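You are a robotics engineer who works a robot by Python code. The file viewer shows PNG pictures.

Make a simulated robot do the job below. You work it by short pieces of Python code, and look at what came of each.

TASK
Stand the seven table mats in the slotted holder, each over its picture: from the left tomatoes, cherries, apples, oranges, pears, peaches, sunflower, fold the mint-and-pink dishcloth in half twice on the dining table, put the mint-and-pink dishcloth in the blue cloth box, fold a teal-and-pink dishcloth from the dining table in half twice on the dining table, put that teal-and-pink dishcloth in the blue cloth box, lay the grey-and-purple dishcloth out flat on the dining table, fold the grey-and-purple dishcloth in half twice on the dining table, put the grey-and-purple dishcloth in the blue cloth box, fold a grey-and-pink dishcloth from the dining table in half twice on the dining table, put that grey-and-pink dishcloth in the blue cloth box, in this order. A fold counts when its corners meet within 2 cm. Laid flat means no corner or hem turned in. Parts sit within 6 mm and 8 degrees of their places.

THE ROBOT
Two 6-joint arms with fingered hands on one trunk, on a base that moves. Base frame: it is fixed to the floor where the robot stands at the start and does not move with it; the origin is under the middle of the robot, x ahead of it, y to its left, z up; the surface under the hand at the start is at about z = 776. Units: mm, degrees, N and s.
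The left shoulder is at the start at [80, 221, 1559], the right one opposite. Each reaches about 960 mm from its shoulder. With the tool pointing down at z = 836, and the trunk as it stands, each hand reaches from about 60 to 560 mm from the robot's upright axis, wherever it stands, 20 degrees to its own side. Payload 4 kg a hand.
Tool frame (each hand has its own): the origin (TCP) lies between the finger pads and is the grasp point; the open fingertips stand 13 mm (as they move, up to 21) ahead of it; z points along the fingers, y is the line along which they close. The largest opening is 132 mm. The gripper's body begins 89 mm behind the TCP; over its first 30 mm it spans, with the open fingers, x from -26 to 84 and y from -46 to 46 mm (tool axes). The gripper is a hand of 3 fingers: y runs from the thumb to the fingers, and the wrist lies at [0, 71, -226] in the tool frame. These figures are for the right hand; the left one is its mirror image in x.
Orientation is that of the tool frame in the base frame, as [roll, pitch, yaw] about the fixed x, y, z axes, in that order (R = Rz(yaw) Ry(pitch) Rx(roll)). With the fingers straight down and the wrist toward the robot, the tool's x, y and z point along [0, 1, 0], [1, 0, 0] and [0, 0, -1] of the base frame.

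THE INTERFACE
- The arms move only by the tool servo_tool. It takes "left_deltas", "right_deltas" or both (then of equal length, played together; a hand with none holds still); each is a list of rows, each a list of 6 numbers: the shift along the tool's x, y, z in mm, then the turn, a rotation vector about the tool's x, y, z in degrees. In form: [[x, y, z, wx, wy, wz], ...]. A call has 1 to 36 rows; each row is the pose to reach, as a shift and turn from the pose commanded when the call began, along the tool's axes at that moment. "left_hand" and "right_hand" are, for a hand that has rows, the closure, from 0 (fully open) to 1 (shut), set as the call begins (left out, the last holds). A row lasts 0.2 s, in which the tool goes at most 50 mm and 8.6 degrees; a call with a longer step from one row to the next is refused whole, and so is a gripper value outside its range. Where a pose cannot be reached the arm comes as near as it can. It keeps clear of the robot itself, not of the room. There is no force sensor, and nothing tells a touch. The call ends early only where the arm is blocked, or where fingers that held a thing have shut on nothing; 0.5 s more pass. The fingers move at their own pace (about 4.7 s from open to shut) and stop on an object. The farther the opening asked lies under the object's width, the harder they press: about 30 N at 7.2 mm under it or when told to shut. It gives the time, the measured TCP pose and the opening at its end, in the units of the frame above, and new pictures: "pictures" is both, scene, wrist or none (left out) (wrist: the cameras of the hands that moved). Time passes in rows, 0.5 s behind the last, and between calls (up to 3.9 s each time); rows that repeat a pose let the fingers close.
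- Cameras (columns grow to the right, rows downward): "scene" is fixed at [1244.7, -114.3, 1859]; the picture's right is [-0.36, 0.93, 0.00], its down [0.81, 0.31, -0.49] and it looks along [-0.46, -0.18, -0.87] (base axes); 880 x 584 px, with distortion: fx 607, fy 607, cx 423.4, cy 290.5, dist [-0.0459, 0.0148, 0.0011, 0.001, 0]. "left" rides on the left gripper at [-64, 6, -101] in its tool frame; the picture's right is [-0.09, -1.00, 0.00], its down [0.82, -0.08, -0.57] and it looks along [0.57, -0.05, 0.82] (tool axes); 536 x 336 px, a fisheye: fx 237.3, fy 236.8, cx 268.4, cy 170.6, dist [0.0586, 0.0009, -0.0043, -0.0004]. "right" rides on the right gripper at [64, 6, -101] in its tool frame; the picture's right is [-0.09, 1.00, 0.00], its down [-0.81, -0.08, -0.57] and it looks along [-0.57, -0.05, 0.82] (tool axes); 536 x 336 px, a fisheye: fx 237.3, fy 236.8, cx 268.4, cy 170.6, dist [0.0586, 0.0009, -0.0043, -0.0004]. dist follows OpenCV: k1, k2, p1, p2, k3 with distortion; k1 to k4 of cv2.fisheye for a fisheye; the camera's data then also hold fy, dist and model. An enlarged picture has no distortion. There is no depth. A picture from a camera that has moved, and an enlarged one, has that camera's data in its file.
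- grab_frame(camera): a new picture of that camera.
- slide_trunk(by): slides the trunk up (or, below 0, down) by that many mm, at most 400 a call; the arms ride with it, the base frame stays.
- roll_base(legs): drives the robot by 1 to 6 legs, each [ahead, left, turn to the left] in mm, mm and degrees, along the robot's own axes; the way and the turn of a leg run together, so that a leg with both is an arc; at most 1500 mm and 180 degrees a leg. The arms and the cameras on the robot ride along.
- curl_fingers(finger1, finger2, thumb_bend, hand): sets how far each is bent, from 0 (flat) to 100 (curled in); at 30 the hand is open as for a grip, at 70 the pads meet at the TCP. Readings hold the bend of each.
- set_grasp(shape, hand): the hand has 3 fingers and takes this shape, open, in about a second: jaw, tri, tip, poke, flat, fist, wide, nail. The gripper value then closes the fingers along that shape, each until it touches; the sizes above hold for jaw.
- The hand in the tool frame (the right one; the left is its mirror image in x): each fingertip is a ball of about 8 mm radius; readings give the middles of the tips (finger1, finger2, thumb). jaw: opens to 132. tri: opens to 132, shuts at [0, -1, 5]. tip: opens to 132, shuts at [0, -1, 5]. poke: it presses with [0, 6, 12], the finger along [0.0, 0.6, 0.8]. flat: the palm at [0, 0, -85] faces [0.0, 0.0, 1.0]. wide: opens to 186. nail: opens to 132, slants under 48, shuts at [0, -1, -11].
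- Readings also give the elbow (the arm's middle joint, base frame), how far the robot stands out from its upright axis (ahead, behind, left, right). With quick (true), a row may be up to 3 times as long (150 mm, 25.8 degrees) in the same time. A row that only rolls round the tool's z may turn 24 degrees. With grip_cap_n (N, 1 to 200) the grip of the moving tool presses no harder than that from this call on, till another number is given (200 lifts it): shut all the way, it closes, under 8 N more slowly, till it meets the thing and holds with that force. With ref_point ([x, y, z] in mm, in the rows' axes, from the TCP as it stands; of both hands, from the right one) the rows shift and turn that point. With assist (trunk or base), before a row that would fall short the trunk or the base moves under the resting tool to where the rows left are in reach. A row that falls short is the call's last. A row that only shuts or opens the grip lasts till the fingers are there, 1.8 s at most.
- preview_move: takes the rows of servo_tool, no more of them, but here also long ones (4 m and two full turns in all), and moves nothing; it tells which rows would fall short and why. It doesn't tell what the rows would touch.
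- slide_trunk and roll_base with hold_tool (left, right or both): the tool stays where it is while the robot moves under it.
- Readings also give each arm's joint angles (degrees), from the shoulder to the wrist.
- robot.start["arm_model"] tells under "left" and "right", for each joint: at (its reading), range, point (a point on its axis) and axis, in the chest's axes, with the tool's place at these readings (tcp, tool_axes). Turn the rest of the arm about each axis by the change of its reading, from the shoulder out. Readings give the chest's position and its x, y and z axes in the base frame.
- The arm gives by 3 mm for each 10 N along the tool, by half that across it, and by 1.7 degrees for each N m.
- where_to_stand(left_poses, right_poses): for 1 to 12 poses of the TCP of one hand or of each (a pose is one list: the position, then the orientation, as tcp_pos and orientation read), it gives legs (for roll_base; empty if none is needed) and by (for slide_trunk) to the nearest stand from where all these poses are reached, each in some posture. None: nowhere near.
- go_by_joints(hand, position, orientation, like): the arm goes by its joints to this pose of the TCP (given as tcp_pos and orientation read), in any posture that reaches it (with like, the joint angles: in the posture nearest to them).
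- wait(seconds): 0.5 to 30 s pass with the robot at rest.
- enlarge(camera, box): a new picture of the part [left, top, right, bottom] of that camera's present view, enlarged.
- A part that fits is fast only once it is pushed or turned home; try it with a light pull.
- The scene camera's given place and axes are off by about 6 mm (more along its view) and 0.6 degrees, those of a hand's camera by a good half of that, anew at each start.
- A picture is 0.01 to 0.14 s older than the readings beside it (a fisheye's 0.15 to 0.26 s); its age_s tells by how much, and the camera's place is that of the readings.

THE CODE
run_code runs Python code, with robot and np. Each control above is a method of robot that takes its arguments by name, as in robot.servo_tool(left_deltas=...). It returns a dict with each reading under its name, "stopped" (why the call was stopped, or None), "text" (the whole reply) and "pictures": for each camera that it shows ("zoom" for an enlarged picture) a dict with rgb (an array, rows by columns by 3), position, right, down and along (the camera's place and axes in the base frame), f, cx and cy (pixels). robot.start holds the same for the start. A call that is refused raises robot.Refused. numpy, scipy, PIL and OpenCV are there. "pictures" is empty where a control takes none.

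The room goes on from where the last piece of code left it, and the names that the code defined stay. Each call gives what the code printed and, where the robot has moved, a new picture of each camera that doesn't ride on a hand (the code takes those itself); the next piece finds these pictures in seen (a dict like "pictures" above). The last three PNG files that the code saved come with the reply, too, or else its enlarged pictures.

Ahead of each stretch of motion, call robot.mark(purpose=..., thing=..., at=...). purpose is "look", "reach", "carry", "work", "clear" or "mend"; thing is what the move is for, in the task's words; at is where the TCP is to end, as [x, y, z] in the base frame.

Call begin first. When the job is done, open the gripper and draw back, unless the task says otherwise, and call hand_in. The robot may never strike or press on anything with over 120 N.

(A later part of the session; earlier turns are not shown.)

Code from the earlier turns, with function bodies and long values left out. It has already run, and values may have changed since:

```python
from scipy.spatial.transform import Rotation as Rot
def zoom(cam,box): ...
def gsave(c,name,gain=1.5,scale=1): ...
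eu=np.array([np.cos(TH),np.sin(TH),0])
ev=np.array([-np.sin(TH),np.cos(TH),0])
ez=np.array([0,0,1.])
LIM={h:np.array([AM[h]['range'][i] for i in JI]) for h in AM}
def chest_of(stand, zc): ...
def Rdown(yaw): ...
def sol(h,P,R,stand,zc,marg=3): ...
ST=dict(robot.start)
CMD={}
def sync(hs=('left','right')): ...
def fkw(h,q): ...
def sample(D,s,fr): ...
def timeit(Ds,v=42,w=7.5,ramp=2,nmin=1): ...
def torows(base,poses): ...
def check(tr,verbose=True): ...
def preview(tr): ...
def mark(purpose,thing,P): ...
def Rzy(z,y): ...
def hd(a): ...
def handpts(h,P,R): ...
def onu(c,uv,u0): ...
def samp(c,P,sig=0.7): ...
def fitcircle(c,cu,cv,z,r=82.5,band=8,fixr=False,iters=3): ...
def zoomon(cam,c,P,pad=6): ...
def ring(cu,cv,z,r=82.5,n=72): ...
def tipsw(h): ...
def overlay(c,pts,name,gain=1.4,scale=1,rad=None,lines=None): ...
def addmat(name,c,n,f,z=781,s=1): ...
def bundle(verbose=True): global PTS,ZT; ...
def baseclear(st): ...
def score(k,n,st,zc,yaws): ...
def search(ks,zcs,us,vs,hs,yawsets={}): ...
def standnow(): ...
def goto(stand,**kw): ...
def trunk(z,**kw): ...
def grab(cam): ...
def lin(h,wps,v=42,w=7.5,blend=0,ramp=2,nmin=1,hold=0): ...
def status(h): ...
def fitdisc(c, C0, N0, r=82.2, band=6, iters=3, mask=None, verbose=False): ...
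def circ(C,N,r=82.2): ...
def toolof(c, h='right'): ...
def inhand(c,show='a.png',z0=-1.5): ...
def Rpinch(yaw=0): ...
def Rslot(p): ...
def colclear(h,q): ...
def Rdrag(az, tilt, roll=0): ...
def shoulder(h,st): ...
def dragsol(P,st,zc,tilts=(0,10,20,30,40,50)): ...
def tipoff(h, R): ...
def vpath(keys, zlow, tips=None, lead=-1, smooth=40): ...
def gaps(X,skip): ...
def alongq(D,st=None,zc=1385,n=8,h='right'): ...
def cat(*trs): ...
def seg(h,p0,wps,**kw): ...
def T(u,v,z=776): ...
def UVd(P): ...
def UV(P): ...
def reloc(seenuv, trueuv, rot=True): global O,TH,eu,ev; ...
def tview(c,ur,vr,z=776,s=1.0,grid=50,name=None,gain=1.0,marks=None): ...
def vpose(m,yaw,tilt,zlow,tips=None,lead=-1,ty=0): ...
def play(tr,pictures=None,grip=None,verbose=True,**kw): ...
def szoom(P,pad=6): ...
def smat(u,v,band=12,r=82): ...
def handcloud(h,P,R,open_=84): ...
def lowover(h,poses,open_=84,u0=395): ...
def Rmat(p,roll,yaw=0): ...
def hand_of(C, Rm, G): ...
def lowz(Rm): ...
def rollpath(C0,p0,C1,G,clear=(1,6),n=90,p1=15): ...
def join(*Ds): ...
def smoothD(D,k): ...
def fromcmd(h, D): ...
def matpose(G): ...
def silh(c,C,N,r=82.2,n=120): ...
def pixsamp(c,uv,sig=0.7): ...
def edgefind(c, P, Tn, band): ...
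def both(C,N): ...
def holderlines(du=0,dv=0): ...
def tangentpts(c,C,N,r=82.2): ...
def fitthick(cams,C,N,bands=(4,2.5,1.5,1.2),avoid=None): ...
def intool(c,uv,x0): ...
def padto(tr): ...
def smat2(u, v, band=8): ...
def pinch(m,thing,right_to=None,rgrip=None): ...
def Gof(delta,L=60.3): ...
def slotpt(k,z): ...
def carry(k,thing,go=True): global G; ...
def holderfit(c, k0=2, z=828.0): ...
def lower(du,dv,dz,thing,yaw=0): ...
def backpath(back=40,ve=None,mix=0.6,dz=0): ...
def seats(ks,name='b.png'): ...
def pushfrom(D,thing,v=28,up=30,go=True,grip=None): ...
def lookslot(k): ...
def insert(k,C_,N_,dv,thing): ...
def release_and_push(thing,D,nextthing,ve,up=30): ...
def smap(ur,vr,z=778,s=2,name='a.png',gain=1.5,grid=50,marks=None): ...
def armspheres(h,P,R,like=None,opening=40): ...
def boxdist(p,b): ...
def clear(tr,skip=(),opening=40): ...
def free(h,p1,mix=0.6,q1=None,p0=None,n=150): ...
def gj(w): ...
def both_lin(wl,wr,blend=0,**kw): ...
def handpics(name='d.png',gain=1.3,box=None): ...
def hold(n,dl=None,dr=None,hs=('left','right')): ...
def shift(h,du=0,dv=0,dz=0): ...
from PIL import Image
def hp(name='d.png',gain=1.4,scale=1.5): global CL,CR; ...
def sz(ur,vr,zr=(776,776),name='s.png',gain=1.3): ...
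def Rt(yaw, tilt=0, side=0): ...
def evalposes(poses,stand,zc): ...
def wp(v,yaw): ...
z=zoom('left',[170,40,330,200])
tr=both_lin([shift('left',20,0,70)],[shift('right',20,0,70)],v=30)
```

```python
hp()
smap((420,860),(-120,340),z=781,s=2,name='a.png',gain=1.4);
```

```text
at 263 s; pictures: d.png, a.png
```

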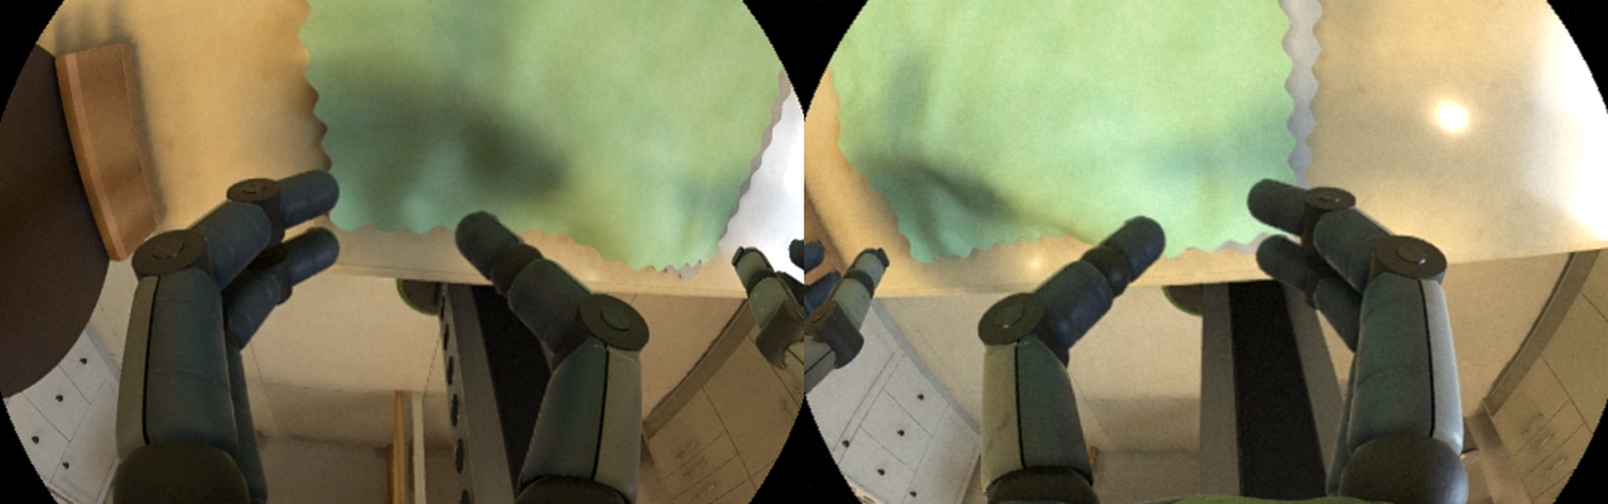

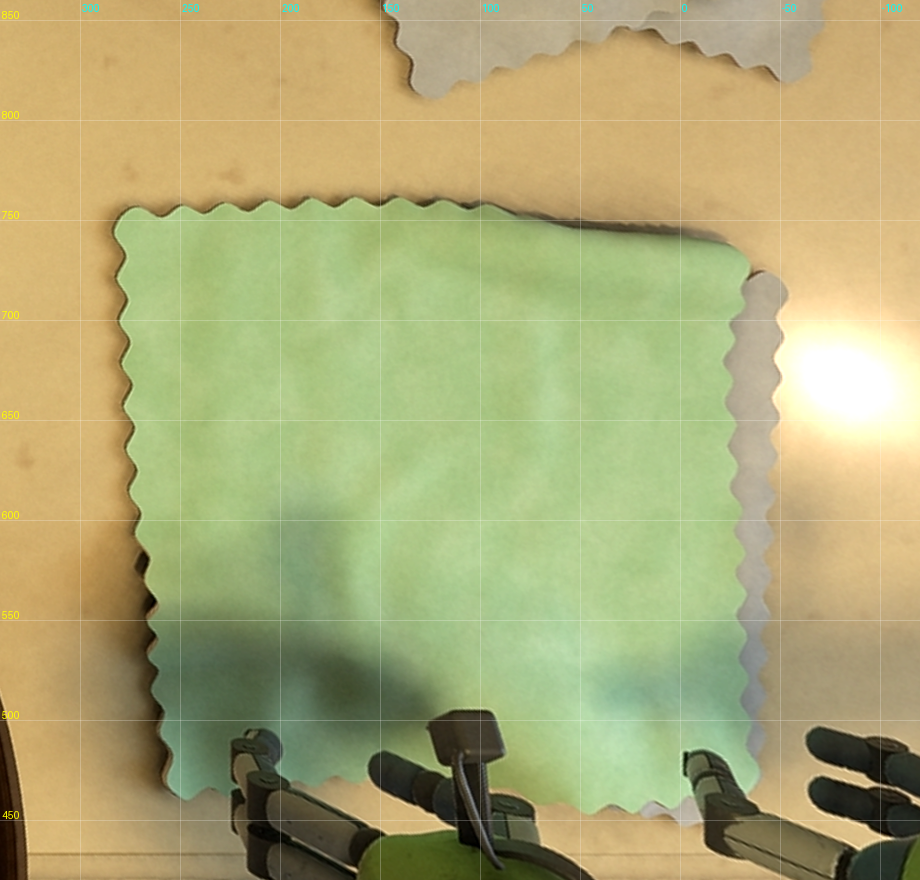

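```python
a=tview(CR,(430,700),(-110,60),z=779,s=3,name='a.png',gain=1.3,grid=25)
b=tview(CL,(430,700),(160,330),z=780,s=3,name='b.png',gain=1.3,grid=25)
A=Image.open('a.png'); B=Image.open('b.png'); W=Image.new('RGB',(A.width*2,A.height)); W.paste(B,(0,0)); W.paste(A,(A.width,0)); W.save('c.png')
import os; os.remove('a.png'); os.remove('b.png')
c=szoom(np.array([T(a,b,779) for a in (430,700) for b in (-110,330)]),2)
tview(c,(430,700),(-110,60),z=779,s=3,name='a.png',gain=1.3,grid=25); tview(c,(430,700),(160,330),z=780,s=3,name='b.png',gain=1.3,grid=25)
A=Image.open('a.png'); B=Image.open('b.png'); W=Image.new('RGB',(A.width*2,A.height)); W.paste(B,(0,0)); W.paste(A,(A.width,0)); W.save('e.png')
os.remove('a.png'); os.remove('b.png')
```

```text
at 263 s; pictures: c.png, e.png
```

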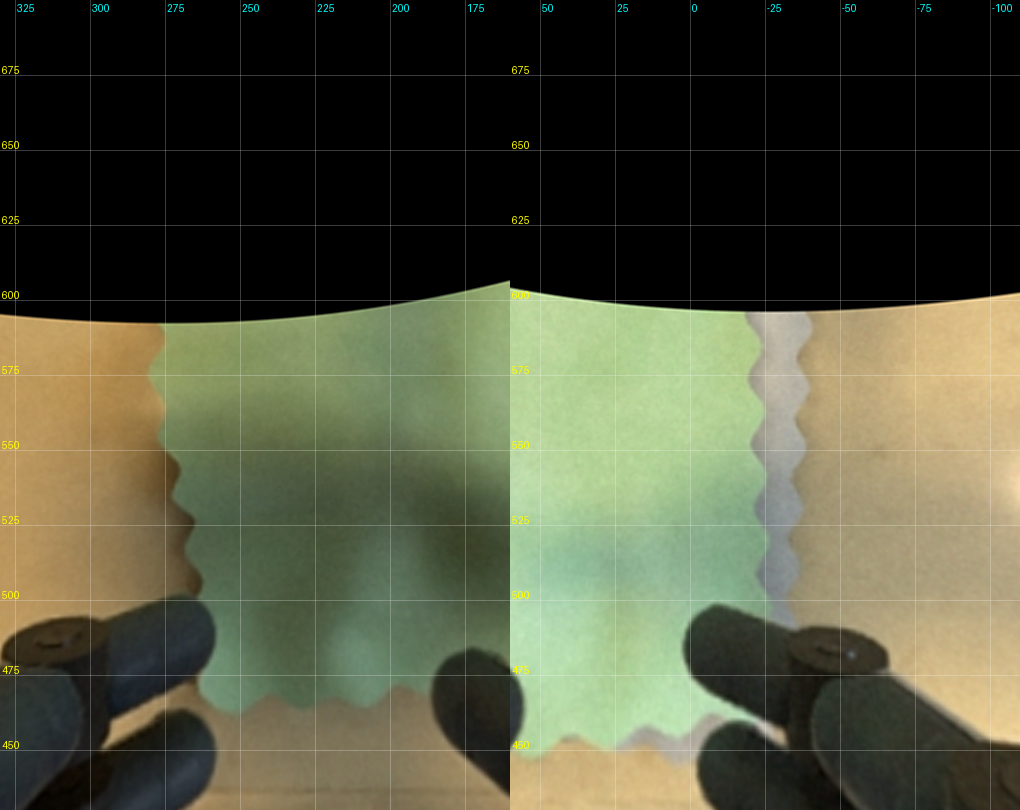

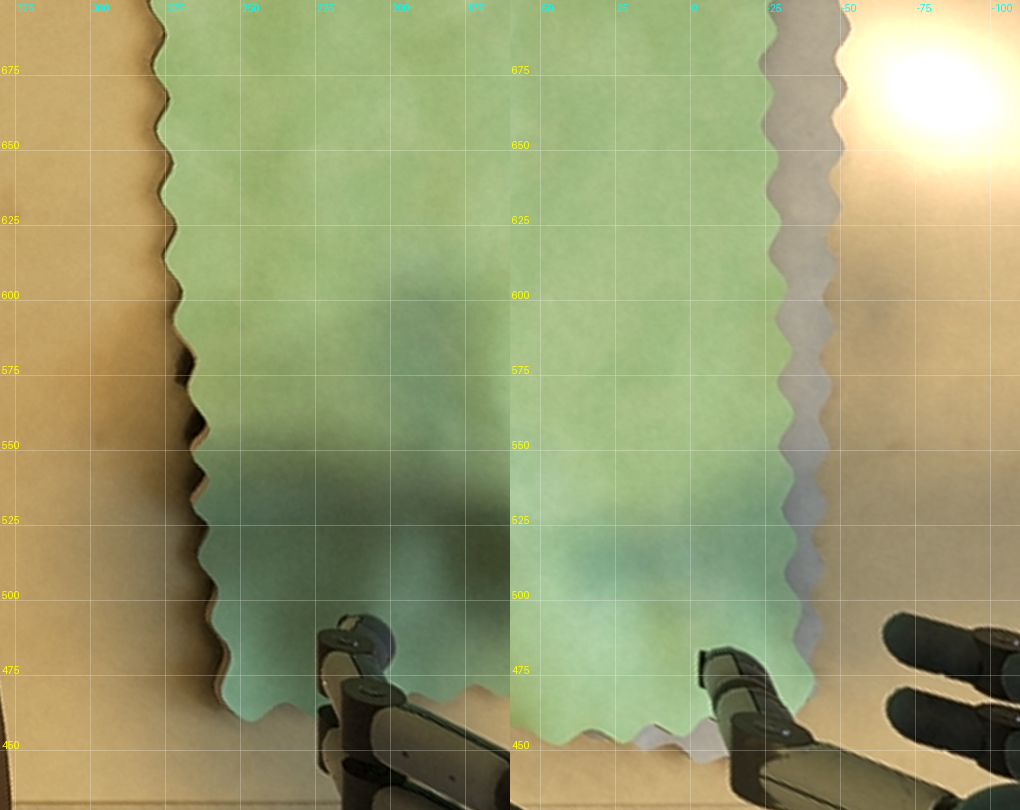

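```python
reloc([(572,-39.7)],[(572,-46.5)],rot=False)
def ftip(h): 
    f=np.array(ST[h+'_fingertips']); return (f[0]+f[1])/2
def at_tip(h,P,R): return (P-R@ftip(h),R)
RL=Rt(90,0,-12); RR=Rt(-90,0,12)
pl=at_tip('left',T(650,259,800),RL); pr=at_tip('right',T(660,-40,800),RR)
print(UV(pl[0]),UV(pr[0]),ftip('left'),ftip('right'))
tr=both_lin([(pl[0]+15*ez-15*eu,RL),pl],[(pr[0]+15*ez-15*eu,RR),pr],blend=20,v=38)
check(tr); clear(tr)
mark('mend','grey-and-pink dishcloth',pr[0])
play(tr)
```

```text
frame: O [-1.2  3.4  0. ] turn 0.0
[649.6 232.4 811.4] [659.8 -14.3 810.7] [-0.4 28.4  5.7] [ 0.2 27.4  5.1]
left 7 rows; q end [ 21.8  26.5  37.1  47.3 -89.3  56.4] min [  21.    -3.2   37.1   38.8 -100.9   56.4] max [ 22.3  26.5  89.9  47.3 -89.3  72. ] maxstep 12.4 elbow/wrist end [ 379.8  241.5 1202.5  649.6  347.4 1017.1] low z [1144.3 1017.1]
right 7 rows; q end [-17.3  26.7  36.5  59.7 -61.1  77. ] min [-32.5   3.3  36.5  37.5 -66.1  77. ] max [-17.3  26.7  82.6  59.7 -61.1 112.6] maxstep 10.4 elbow/wrist end [ 383.7 -215.  1203.8  659.8 -131.3 1016.5] low z [1149.2 1016.5]
clear: {'mats left': 15, 'table left': 46, 'table right': 45}
left at [648.5 232.5 811.6] err [-1.1  0.1  0.2] ang [ 0.2 -0.2  0.2] w 39.8 t 264.5
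right at [658.5 -14.4 811.8] err [-1.3 -0.1  1.1] ang [-0.1 -0.2 -0.1] w 40.3 t 264.5
at 264 s; pictures: scene
```

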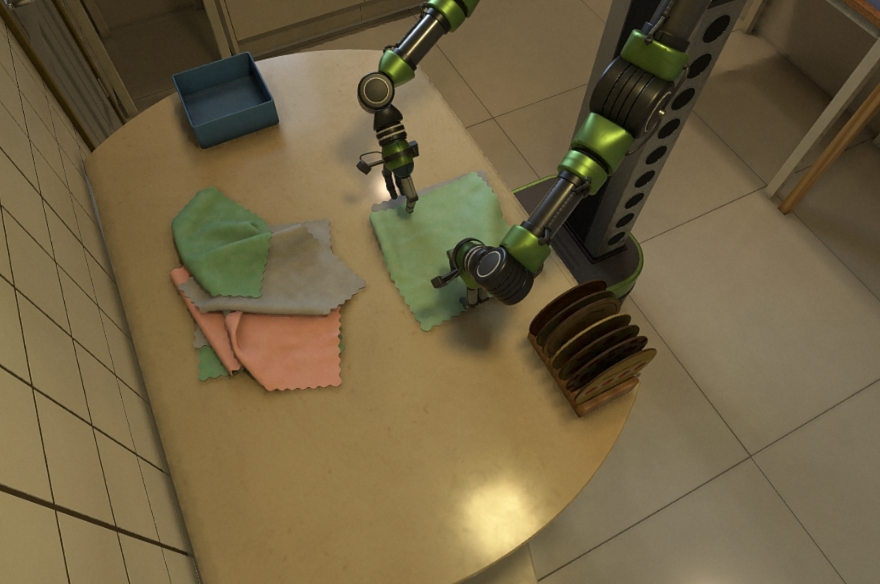

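```python
def tv2(url,vrl,urr,vrr,z=779,s=4,name='c.png',gain=1.3,grid=25,ml=None,mr=None):
    global CL,CR
    CL=grab('left'); CR=grab('right')
    tview(CL,url,vrl,z=z,s=s,name='_a.png',gain=gain,grid=grid,marks=ml); tview(CR,urr,vrr,z=z,s=s,name='_b.png',gain=gain,grid=grid,marks=mr)
    A=Image.open('_a.png'); B=Image.open('_b.png'); W=Image.new('RGB',(A.width+B.width,max(A.height,B.height))); W.paste(A,(0,0)); W.paste(B,(A.width,0))
    os.remove('_a.png'); os.remove('_b.png'); W.save(name)
tv2((590,740),(170,320),(590,740),(-110,40),ml=UV(tipsw('left')),mr=UV(tipsw('right')))
print(UV(tipsw('left')),UV(tipsw('right')))
```

```text
[[661.1 259.1 800.3]
 [636.9 259.1 799.9]
 [649.1 203.7 813.7]] [[671.2 -39.5 801.3]
 [646.2 -40.8 801.1]
 [657.9  14.5 814.2]]
at 264 s; pictures: c.png
```

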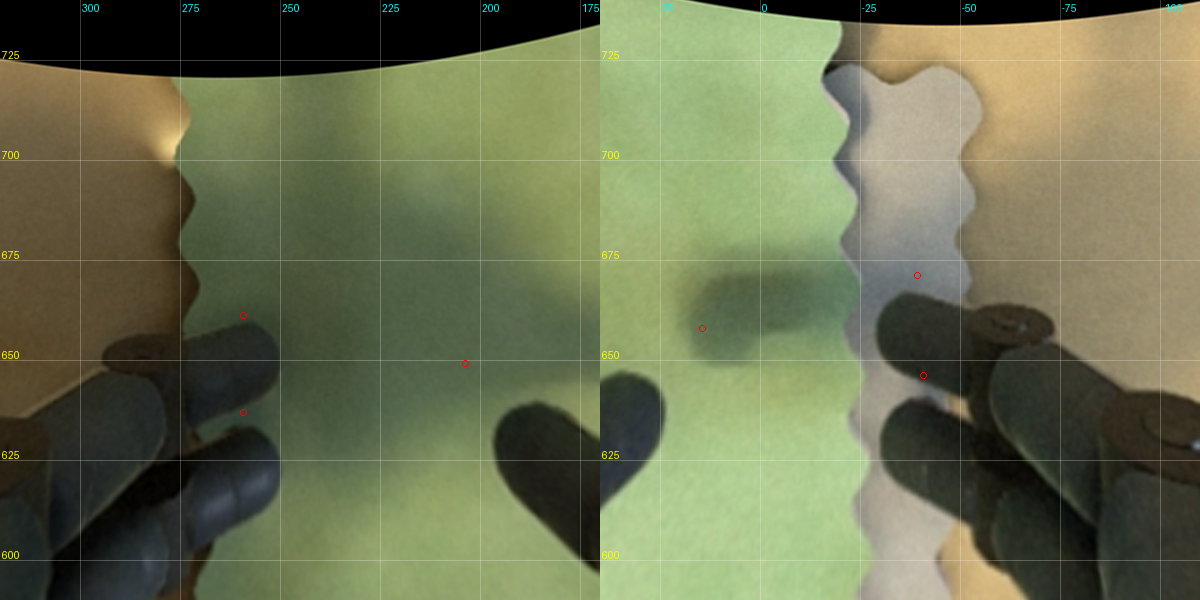

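```python
mark('mend','grey-and-pink dishcloth',CMD['right'][0]-15*ez-330*ev)
tr=both_lin([shift('left',0,0,-14.5)],[shift('right',0,1,-15.5)],v=8)
play(tr); status('left'); status('right')
tr=lin('right',[shift('right',0,-70,0)],v=20); play(tr); status('right')
```

```text
left at [649.2 232.6 798. ] err [-0.4  0.2  1.1] ang [ 0.1 -0.3  0.2] w 40.1 t 265.6
right at [659.1 -13.5 797. ] err [-0.7 -0.2  1.8] ang [-0.1 -0.  -0.2] w 39.4 t 265.6
left tips [[-12.5, 28.4, 5.5], [12.4, 28.2, 5.0], [-0.7, -28.6, 4.0]] low z [778.7 779.1 791.1] bend [58.0, 58.0, 58.0]
right tips [[12.7, 26.7, 5.1], [-11.7, 26.5, 4.9], [-0.5, -28.8, 3.6]] low z [778.5 778.7 790.4] bend [59.0, 58.0, 58.0]
right at [659.5 -82.4 797.5] err [-0.3  0.9  2.3] ang [ 0.2  0.1 -0.3] w 40.8 t 267.3
right tips [[11.8, 29.3, 4.4], [-12.4, 28.0, 4.8], [-0.5, -28.8, 3.6]] low z [779.  778.8 791.1] bend [58.0, 58.0, 58.0]
at 267 s; pictures: scene
```

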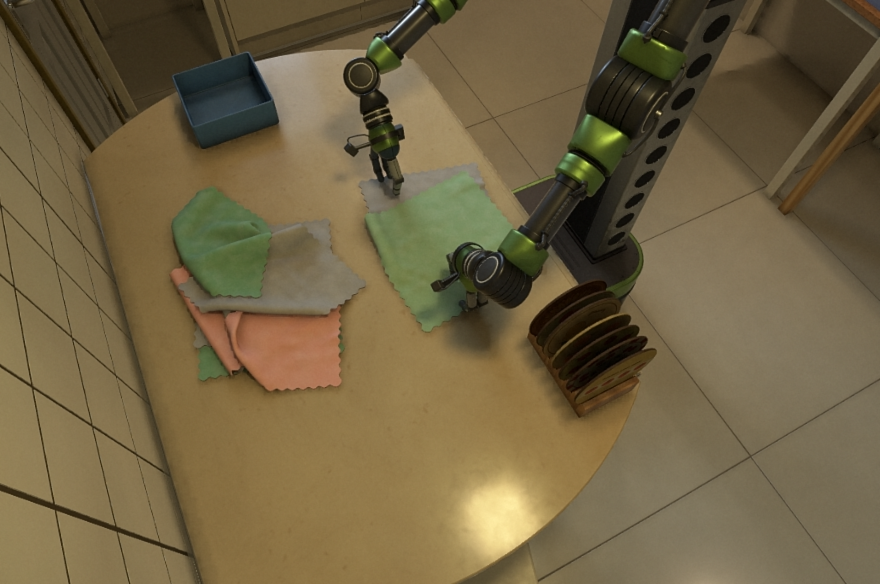

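```python
tr=lin('right',[shift('right',0,-290,0.3)],v=30); check(tr); o=clear(tr)
mark('mend','grey-and-pink dishcloth',tr['right'][-1][0])
play(tr); status('right')
smap((420,860),(-450,340),z=779,s=1.4,name='a.png',gain=1.3);
```

```text
right row 9 out of reach [ 659.8 -344.3  795.4]
right row 10 out of reach [ 659.8 -363.6  795.5]
right row 11 out of reach [ 659.8 -373.3  795.5]
right 12 rows; q end [ 18.2  32.6  22.8  49.3 -81.8  51.9] min [ -8.2  23.1  22.8  49.3 -81.9  51.9] max [ 18.2  32.6  39.5  58.1 -67.3  71. ] maxstep 7.4 elbow/wrist end [ 413.1 -348.1 1226.5  659.8 -431.1 1001.5] low z [1191.7 1001.1]
clear: {'mats left': 6, 'table left': 31, 'table right': 29}
right at [ 659.4 -354.1  798. ] err [-0.4 19.2  2.5] ang [ 0.1  0.3 -0.3] w 40.1 t 270.1
right tips [[12.9, 29.0, 5.3], [-12.7, 29.0, 5.5], [-0.5, -28.8, 3.6]] low z [778.8 778.5 791.5] bend [57.0, 57.0, 58.0]
at 270 s; pictures: scene, a.png
```

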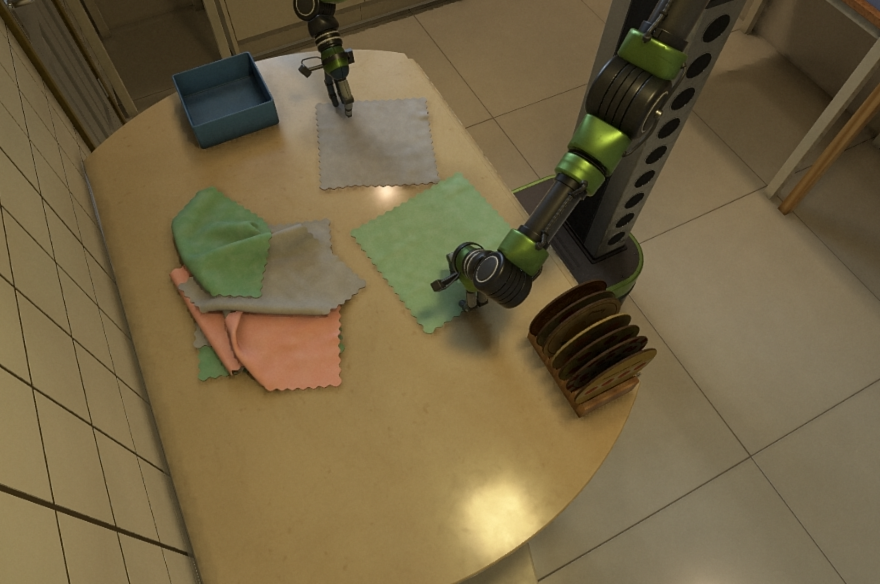

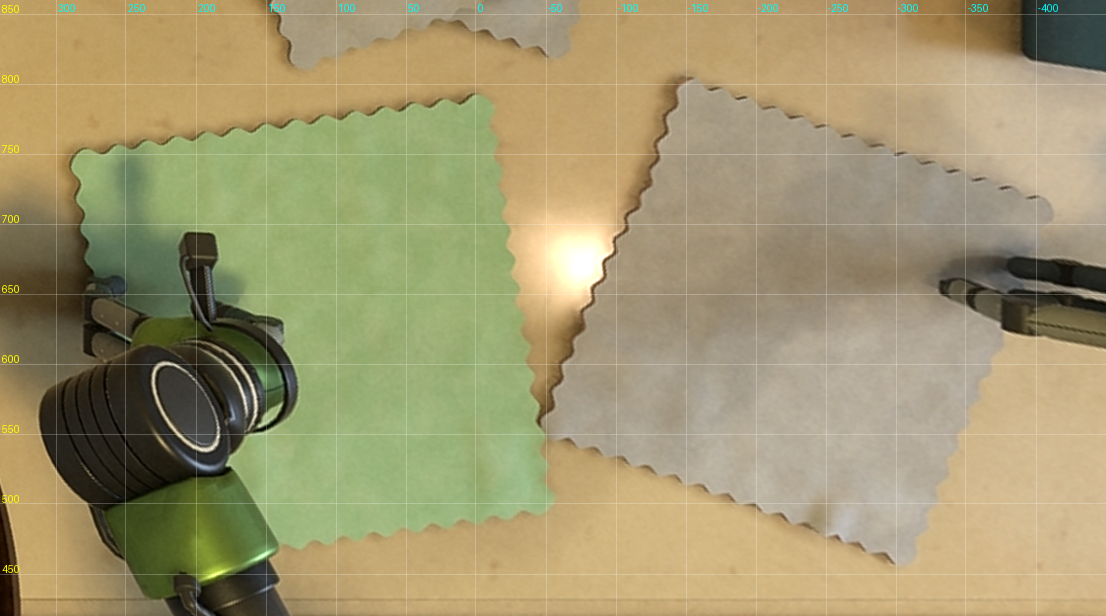

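```python
sync(['right'])
def d2(ang): return np.cos(np.radians(ang))*eu+np.sin(np.radians(ang))*ev
def Rf(ang,yaw,tilt):
    # hand yawed by ang+yaw, fingers tilted toward direction ang by tilt
    return Rot.from_rotvec(-np.radians(tilt)*d2(ang+90)).as_matrix()@Rdown(ang+yaw)
def cpose(C,R,k=10): return (C-k*R[:,2],R)
def foldwps(P0,ang,yaw,L,zt,tilt=58,short=45,hend=30,off=17):
    # P0: pinch point on the cloth; carried against direction ang
    f=L/300; A=d2(ang); tot=L-off-short
    pts=[(-8,22,3),(-40*f,76*f,0.42*tilt),(-113*f,125*f,0.9*tilt),(-tot+50*f,92*f,tilt),(-tot,hend,tilt)]
    return [cpose(np.array([*(P0+a*A)[:2],zt+h]),Rf(ang,yaw,t)) for a,h,t in pts]
ang=8.2; A=d2(ang); B=d2(ang+90)
FL=T(752,288,779); FR=T(793,-12,779)
PL=FL-20*A-(41+15)*B; PR=FR-20*A+(41+15)*B
poses=[('left',PL+13*ez,Rf(ang,90,0)),('right',PR+13*ez,Rf(ang,-90,0))]
poses+=[('left',)+p for p in foldwps(PL,ang,90,300,779)]+[('right',)+p for p in foldwps(PR,ang,-90,300,779)]
def evalposes(poses,stand,zc):
    worst=1e9; col=1e9; bad=[]; j5=1e9
    for h,P,R in poses:
        q=sol(h,P,R,stand,zc,marg=0)
        if q is None: bad.append((h[0],*[int(x) for x in UV(P)])); continue
        m=min((q-LIM[h][:,0]).min(),(LIM[h][:,1]-q).min(),q[2]-20); worst=min(worst,m); col=min(col,colclear(h,q)); j5=min(j5,abs(q[4]))
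    return round(float(worst)),round(float(col)),round(float(j5)),bad
for s in [tuple(standnow()),(114,40,8),(60,40,8),(60,0,0),(0,40,8)]:
    for zc in [1200,1260,1320,1400]:
        print(s,zc,evalposes(poses,s,zc))
```

```text
(np.float64(113.76524086535298), np.float64(-53.22455299163029), np.float64(-0.3999999999999986)) 1200 (1, -65, 47, [('l', 545, 201, 876)])
(np.float64(113.76524086535298), np.float64(-53.22455299163029), np.float64(-0.3999999999999986)) 1260 (7, -65, 36, [])
(np.float64(113.76524086535298), np.float64(-53.22455299163029), np.float64(-0.3999999999999986)) 1320 (14, -65, 26, [])
(np.float64(113.76524086535298), np.float64(-53.22455299163029), np.float64(-0.3999999999999986)) 1400 (4, -65, 13, [('r', 765, 40, 792)])
(114, 40, 8) 1200 (0, 59, 45, [])
(114, 40, 8) 1260 (8, 60, 36, [])
(114, 40, 8) 1320 (18, 50, 29, [])
(114, 40, 8) 1400 (26, 46, 22, [])
(60, 40, 8) 1200 (7, 48, 52, [])
(60, 40, 8) 1260 (14, 45, 43, [])
(60, 40, 8) 1320 (22, 46, 35, [])
(60, 40, 8) 1400 (14, 46, 28, [('l', 740, 229, 792), ('r', 765, 40, 792)])
(60, 0, 0) 1200 (3, 10, 51, [])
(60, 0, 0) 1260 (11, 10, 42, [])
(60, 0, 0) 1320 (14, 10, 33, [('r', 765, 40, 792)])
(60, 0, 0) 1400 (10, 12, 24, [('r', 765, 40, 792), ('r', 756, 39, 810)])
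(0, 40, 8) 1200 (10, 42, 55, [])
(0, 40, 8) 1260 (17, 41, 47, [('l', 740, 229, 792), ('r', 765, 40, 792)])
(0, 40, 8) 1320 (30, 42, 39, [('l', 740, 229, 792), ('r', 765, 40, 792), ('l', 731, 228, 810), ('r', 756, 39, 810)])
(0, 40, 8) 1400 (43, 42, 31, [('l', 740, 229, 792), ('r', 765, 40, 792), ('l', 731, 228, 810), ('r', 756, 39, 810)])
at 270 s; pictures: none, as the robot has not moved
```

```python
def zcnow(): return ST['chest position'][2]
def prepose(p,stand,zc):
    c1,R1=chest_of(stand,zc); c0,R0=chest_of(standnow(),zcnow()); M=R0@R1.T
    return (c0+M@(p[0]-c1),M@p[1])
def safe(tr,lim=12,skip=(),opening=40):
    ok=True
    for h in tr:
        for P,R in tr[h]:
            if sol(h,P,R,standnow(),zcnow(),marg=0.5) is None: print('unreachable',h,UV(P)); ok=False; break
    o=clear(tr,skip=skip,opening=opening)
    if min(o.values())<lim: ok=False
    return ok
S1=(114,40,8); Z1=1370
PL0=FL-20*A-41*B; PR0=FR-20*A+41*B
hl=(PL0+62*ez,Rf(ang,90,0)); hr=(PR0+62*ez,Rf(ang,-90,0))
print(evalposes([('left',)+hl,('right',)+hr]+poses,S1,Z1))
pl=prepose(hl,S1,Z1); pr=prepose(hr,S1,Z1); print(UV(pl[0]),UV(pr[0]))
tr=both_lin([shift('left',0,-6,30),pl],[shift('right',-4,10,30),pr],blend=30,v=45)
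check(tr); print(safe(tr,lim=5))
```

```text
(23, 47, 24, [])
[761.   58.  991.8] [ 758.  -162.8  991.8]
left 9 rows; q end [ -3.6  30.9  65.2  40.1 -92.1  96.7] min [ -3.6  21.4  37.7  40.1 -92.8  56.7] max [ 21.6  30.9  66.   47.6 -89.2  96.7] maxstep 10.2 elbow/wrist end [ 417.9  152.1 1218.7  761.2  128.5 1217.4] low z [1185.5 1016.1]
right 9 rows; q end [ -4.4  30.7  65.3  40.1 -91.7  97.1] min [ -4.4  22.7  28.7  40.1 -92.6  52.8] max [ 22.   31.2  65.8  47.4 -87.3  97.1] maxstep 15.0 elbow/wrist end [ 414.5 -258.2 1218.7  757.7 -233.8 1217.4] low z [1190.2 1017. ]
clear: {'mats left': 16, 'table left': 45, 'table right': 45}
True
at 270 s; pictures: none, as the robot has not moved
```

```python
mark('reach','mint-and-pink dishcloth',hr[0])
play(tr); goto(S1); trunk(Z1)
print([(h,UV(CMD[h][0])) for h in CMD],UV(hl[0]),UV(hr[0]))
```

```text
left at [759.5  57.9 992.3] err [-1.5 -0.   0.5] ang [ 0.2 -0.1  0. ] w 40.1 t 273.4
right at [ 756.4 -162.   990.8] err [-1.7  0.8 -1. ] ang [-0.  -0.1 -0.1] w 40.3 t 273.4
stand [112.1  37.4   7.7] stopped None t 275.3
chest [112.4, -46.9, 1370.5] None t 277.9
[('left', array([735.8, 242.2, 842.3])), ('right', array([764.3,  23.7, 840.4]))] [738.1 244.6 841. ] [767.4  25.7 841. ]
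at 278 s; pictures: scene
```

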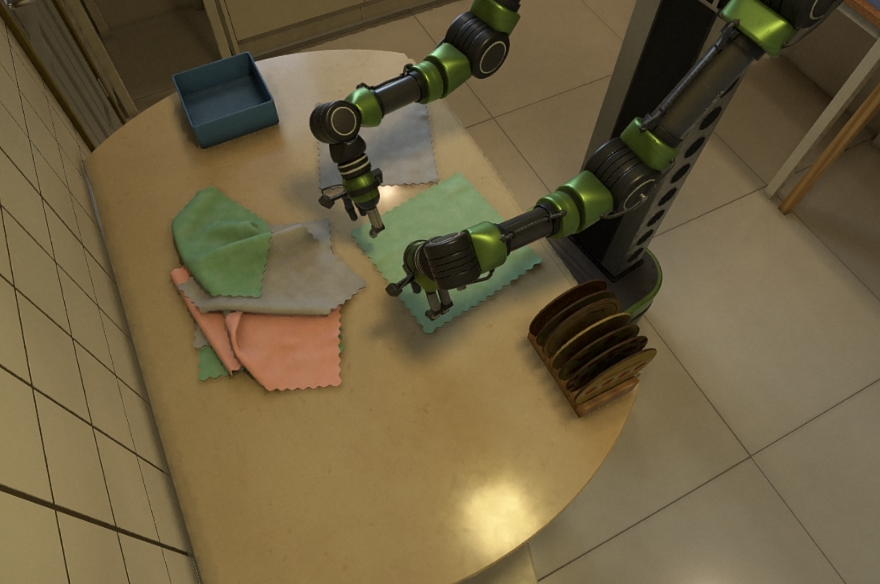

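```python
tv2((650,830),(170,330),(650,830),(-60,100),z=779,s=3.5,ml=[(752,288),UV(PL0)],mr=[(793,-12),UV(PR0)])
MM=smap((420,860),(-150,340),z=779,s=2,name='a.png',gain=1.3);
```

```text
at 278 s; pictures: c.png, a.png
```

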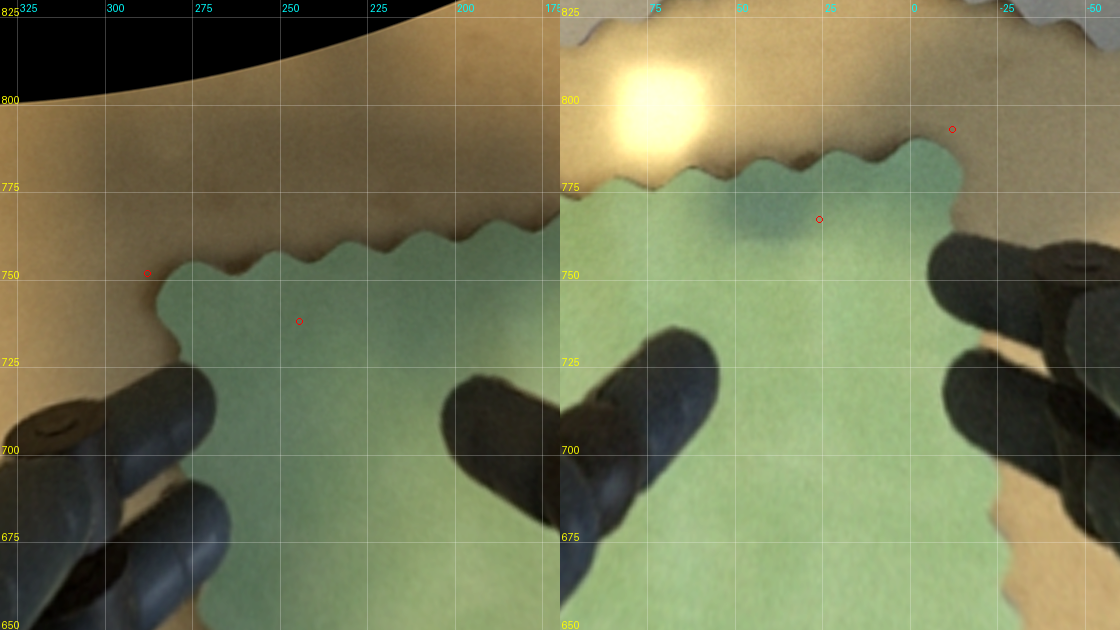

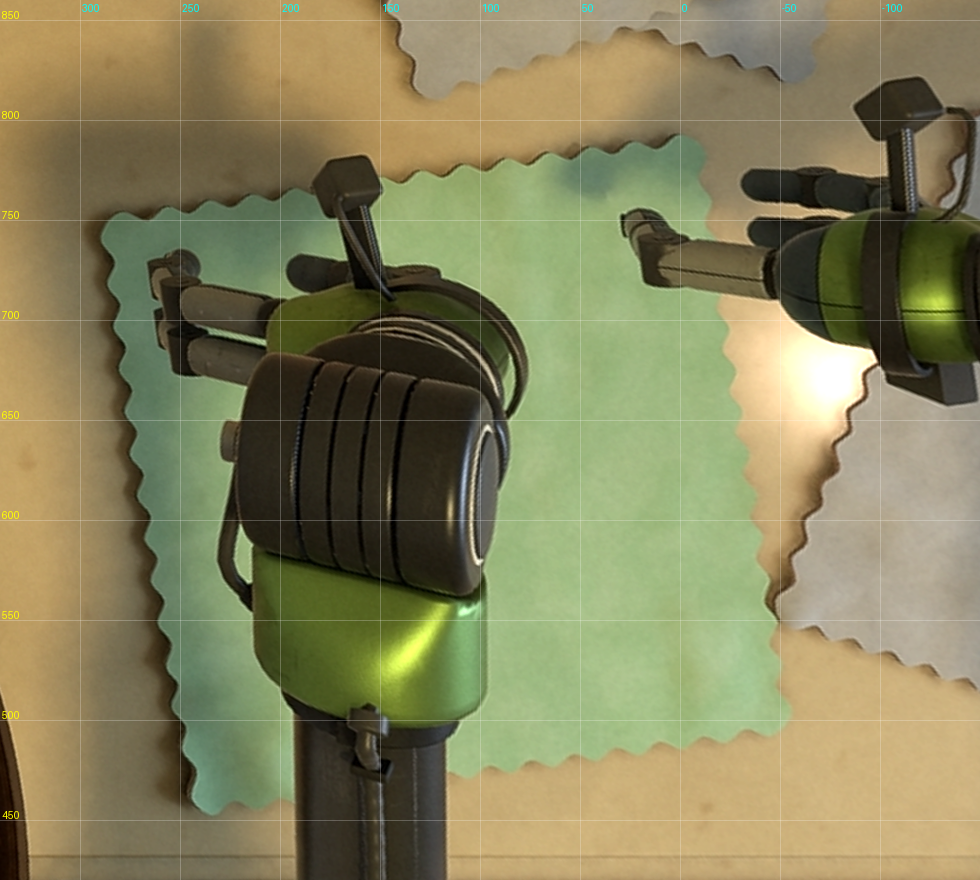

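```python
reloc([(755,285.5),(790.5,-15)],[(754,289.5),(792.5,-13)],rot=False)
ang=8.0; A=d2(ang); B=d2(ang+90)
FL=T(753,291,779); FR=T(795,-11.5,779); NL=T(451,246,779); NR=T(492,-54,779)
PL0=FL-20*A-42*B; PR0=FR-20*A+42*B
mark('reach','mint-and-pink dishcloth',PR0+12*ez)
tr=both_lin([(PL0+30*ez,Rf(ang,90,0)),(PL0+12*ez,Rf(ang,90,0))],[(PR0+30*ez,Rf(ang,-90,0)),(PR0+11.5*ez,Rf(ang,-90,0))],v=16,blend=10)
play(tr); status('left'); status('right')
```

```text
frame: O [-3.6  1.5  0. ] turn 0.0
left at [739.6 246.5 792.6] err [ 0.6 -0.1  1.6] ang [-0.2 -0.1 -0. ] w 40.1 t 279.5
right at [769.4  27.5 792.2] err [0.  0.2 1.7] ang [ 0.  -0.1  0. ] w 40.3 t 279.5
left tips [[-12.5, 28.4, 5.5], [12.5, 28.3, 5.7], [-0.7, -28.6, 4.0]] low z [779.2 779.  779.5] bend [58.0, 58.0, 58.0]
right tips [[11.8, 28.7, 5.4], [-12.8, 27.9, 5.2], [-0.5, -28.8, 3.6]] low z [778.8 779.  779.6] bend [58.0, 58.0, 58.0]
at 279 s; pictures: scene
```

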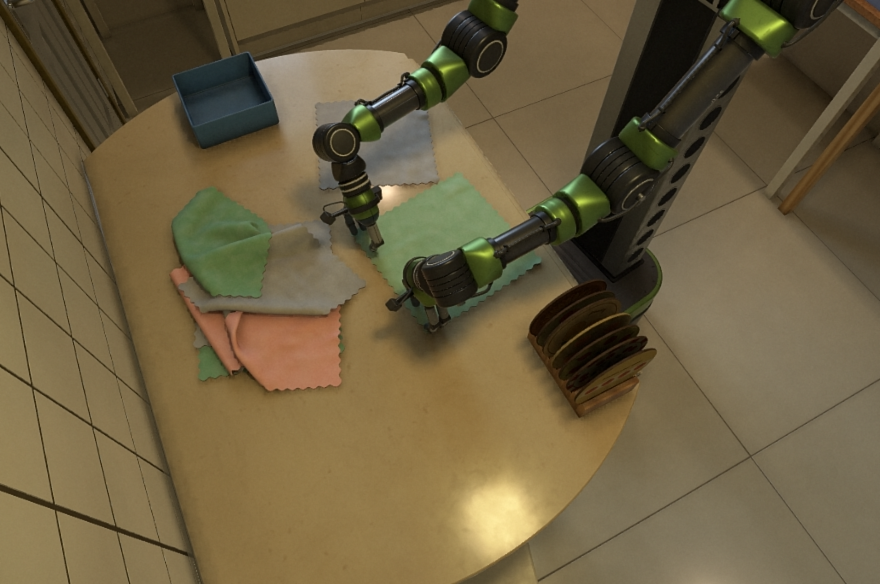

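```python
def closein(dirs,dist=14,n=7,extra=3,dz=0):
    return {h:[(CMD[h][0]+(d*dist+dz*ez)*min(1,(i+1)/n),CMD[h][1]) for i in range(n+extra)] for h,d in dirs.items()}
mark('work','mint-and-pink dishcloth',PR0+14*B+12*ez)
play(closein({'left':-B,'right':B}),grip={'left':1,'right':1},grip_cap_n=20)
status('left'); status('right')
hp()
```

```text
left at [742.  232.8 793. ] err [1. 0. 2.] ang [-0.1 -0.2 -0.1] w 0.0 t 282.0
right at [768.   41.8 791.2] err [0.6 0.6 0.7] ang [ 0.1 -0.1 -0.1] w 3.1 t 282.0
left tips [[-12.8, 4.5, 6.3], [12.1, 2.8, 5.7], [-0.1, -7.9, 4.1]] low z [778.8 779.3 779.9] bend [71.0, 72.0, 70.0]
right tips [[11.5, 0.8, 3.7], [-11.5, 0.9, 4.2], [0.4, -14.9, 3.2]] low z [779.5 779.  779. ] bend [73.0, 73.0, 66.0]
at 282 s; pictures: scene, d.png
```

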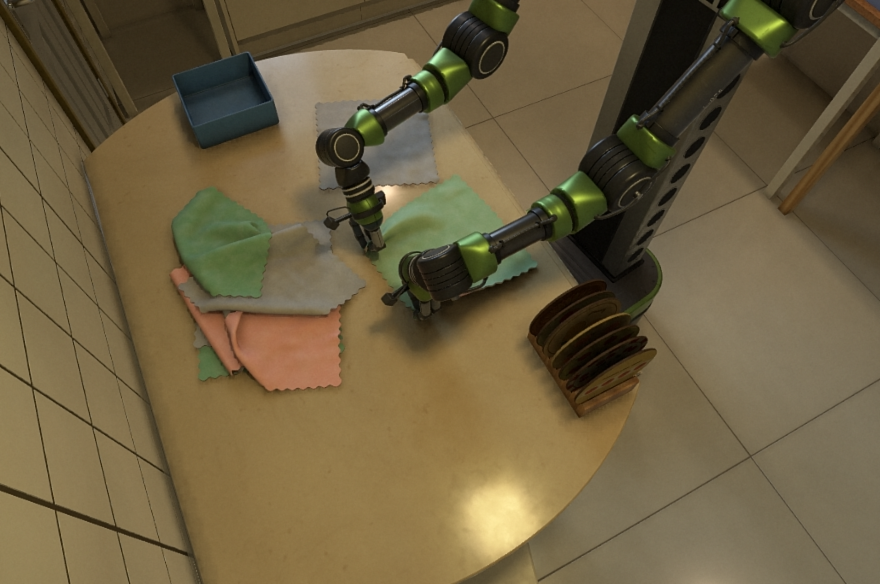

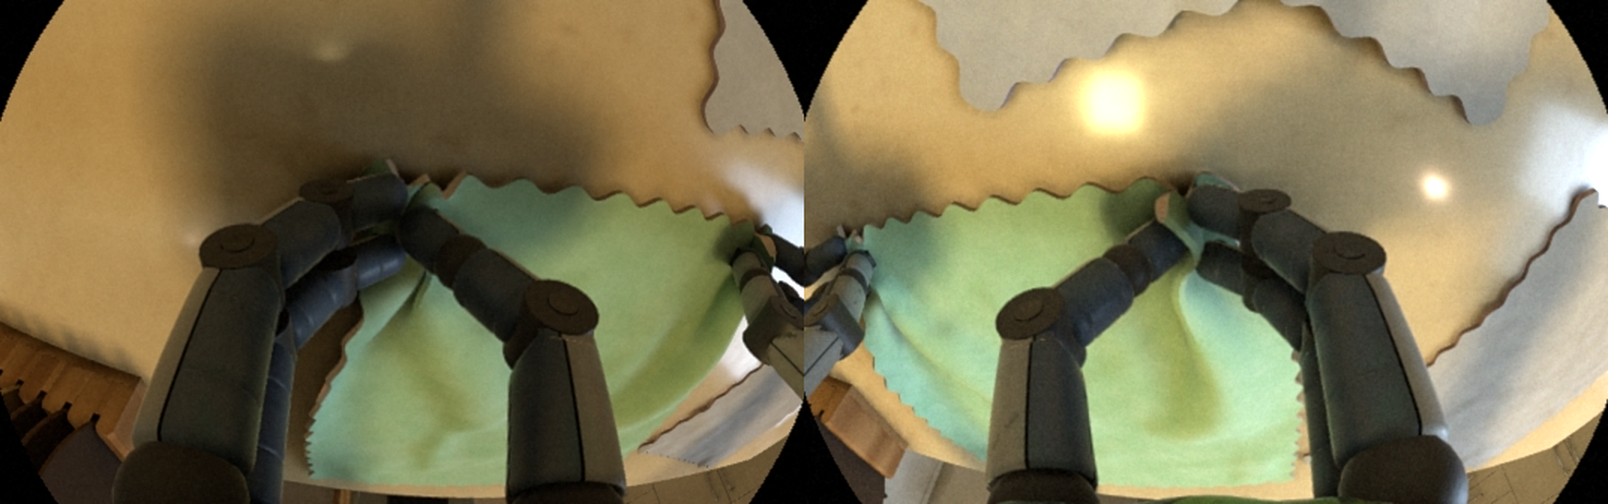

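```python
def pz(box=[205,85,335,200],gain=1.6,name='z.png'):
    a=zoom('left',box); b=zoom('right',[536-box[2],box[1],536-box[0],box[3]])
    im=np.concatenate([a['rgb'],b['rgb']],1); im=np.clip(im*gain,0,255).astype(np.uint8)
    Image.fromarray(im).resize((int(im.shape[1]*1.3),int(im.shape[0]*1.3)),Image.LANCZOS).save(name)
pz(); status('left'); status('right')
```

```text
left tips [[-12.8, 4.5, 6.3], [12.1, 2.8, 5.7], [-0.1, -7.9, 4.1]] low z [778.8 779.3 779.9] bend [71.0, 72.0, 70.0]
right tips [[11.5, 0.8, 3.7], [-11.5, 0.9, 4.2], [0.4, -14.9, 3.2]] low z [779.5 779.  779. ] bend [73.0, 73.0, 66.0]
at 283 s; pictures: z.png
```

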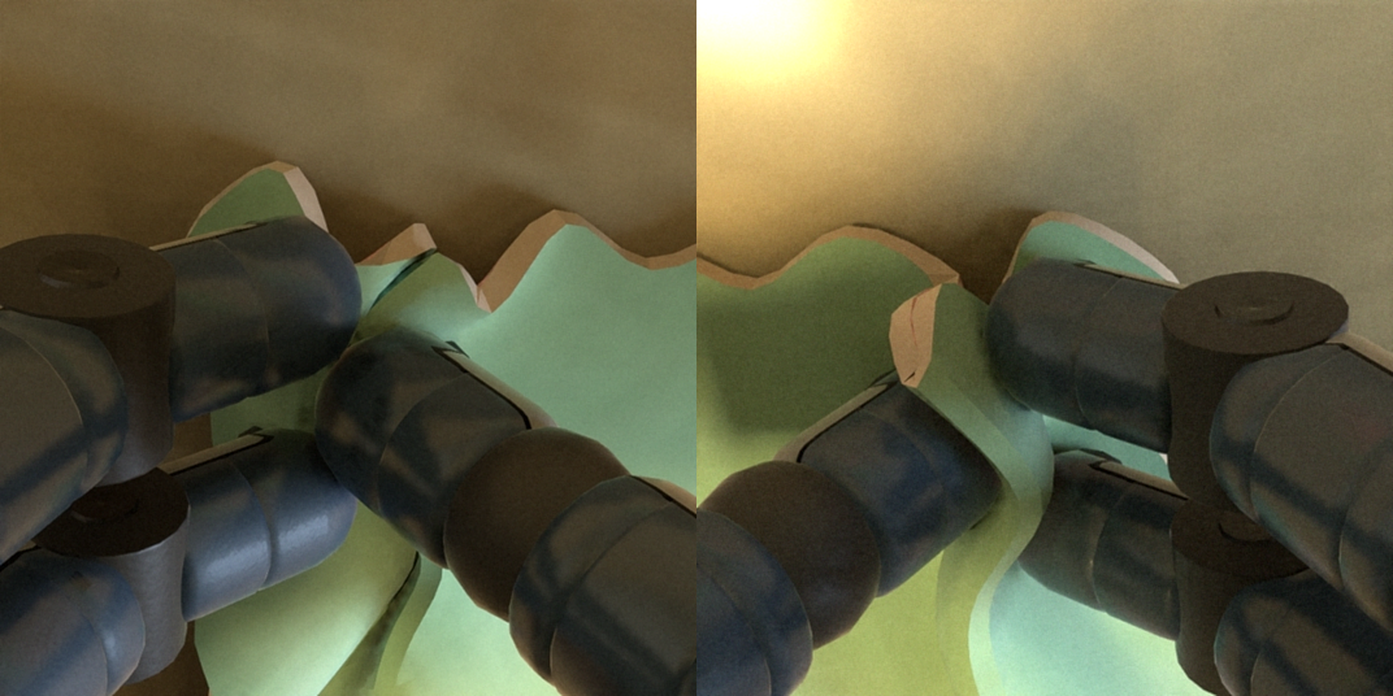

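```python
tr=both_lin([(CMD['left'][0]+22*ez-6*A,CMD['left'][1])],[(CMD['right'][0]+22*ez-6*A,CMD['right'][1])],v=10)
tr={h:p+[p[-1]] for h,p in tr.items()}
play(tr); pz(); hp()
```

```text
left at [735.8 231.9 812.6] err [ 0.8  0.  -0.4] ang [-0.1 -0.1 -0.1] w 0.0 t 284.4
right at [762.2  40.3 812. ] err [ 0.7 -0.1 -0.5] ang [ 0.  -0.1  0. ] w 2.9 t 284.4
at 285 s; pictures: scene, z.png, d.png
```

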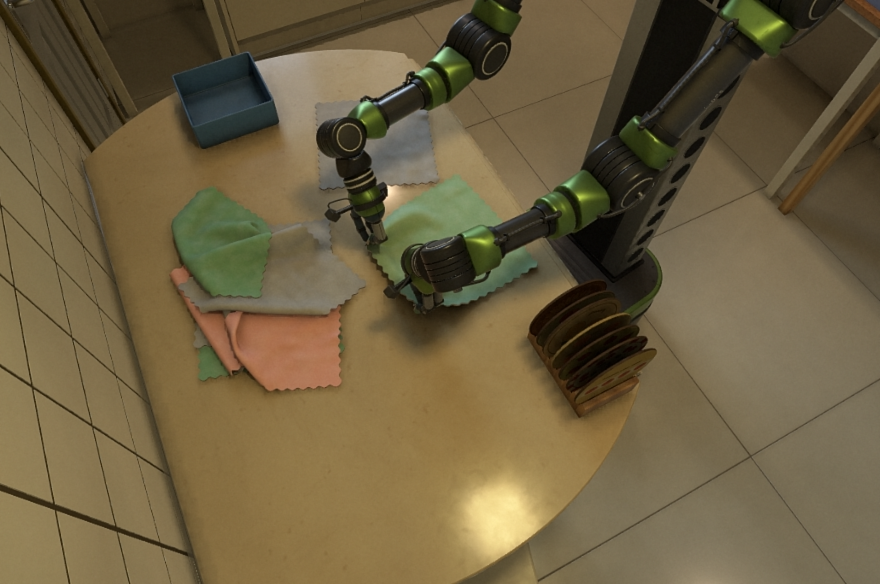

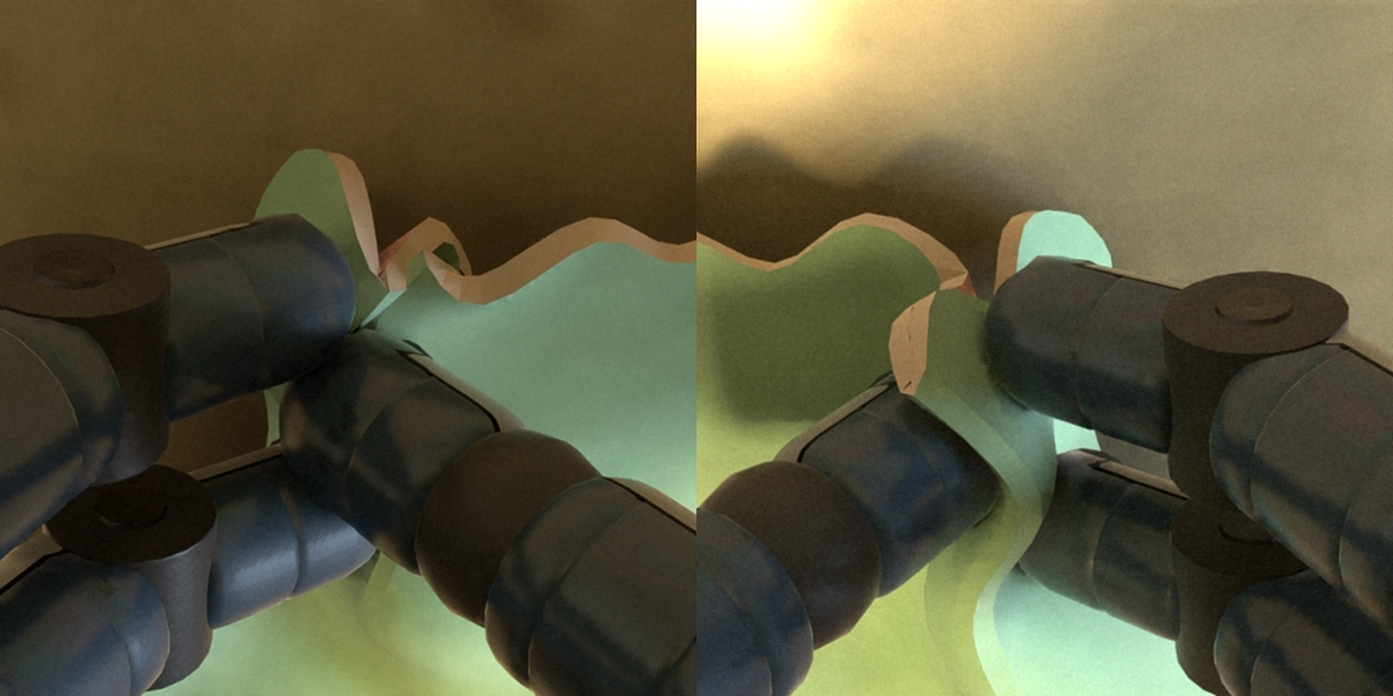

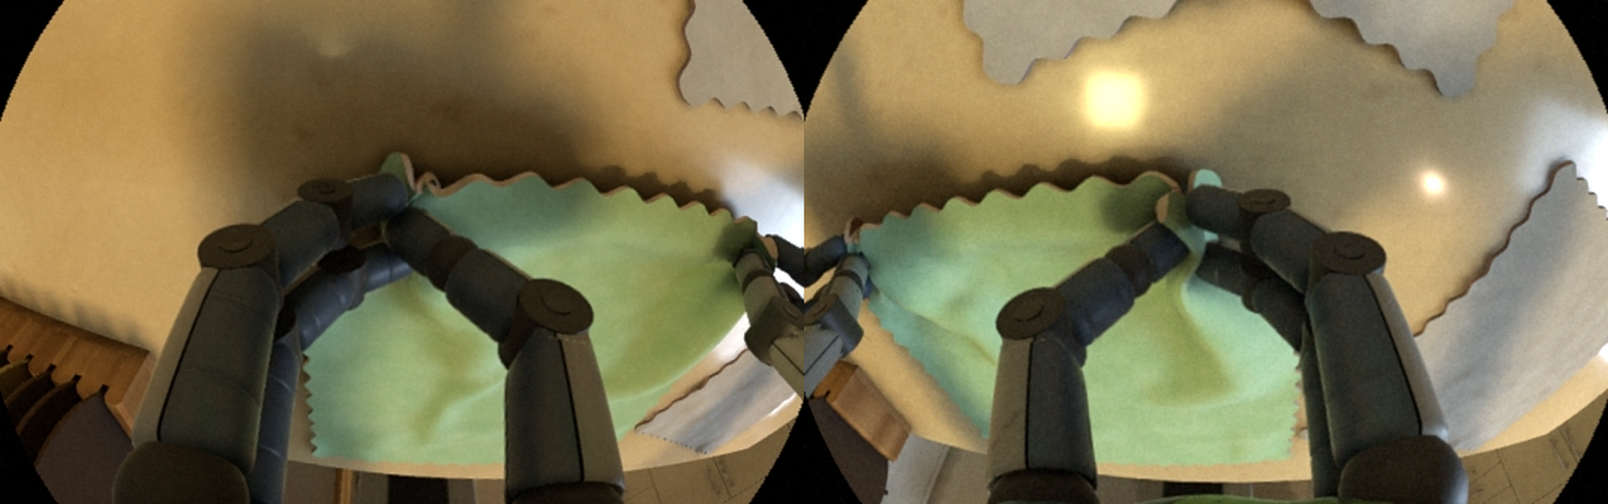

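```python
smap((420,860),(-150,340),z=779,s=2,name='a.png',gain=1.3);
status('left')
```

```text
left tips [[-11.5, 6.1, 5.9], [11.8, 0.6, 4.1], [0.0, -4.9, 2.7]] low z [798.7 800.5 800.9] bend [71.0, 73.0, 70.0]
at 288 s; pictures: a.png
```

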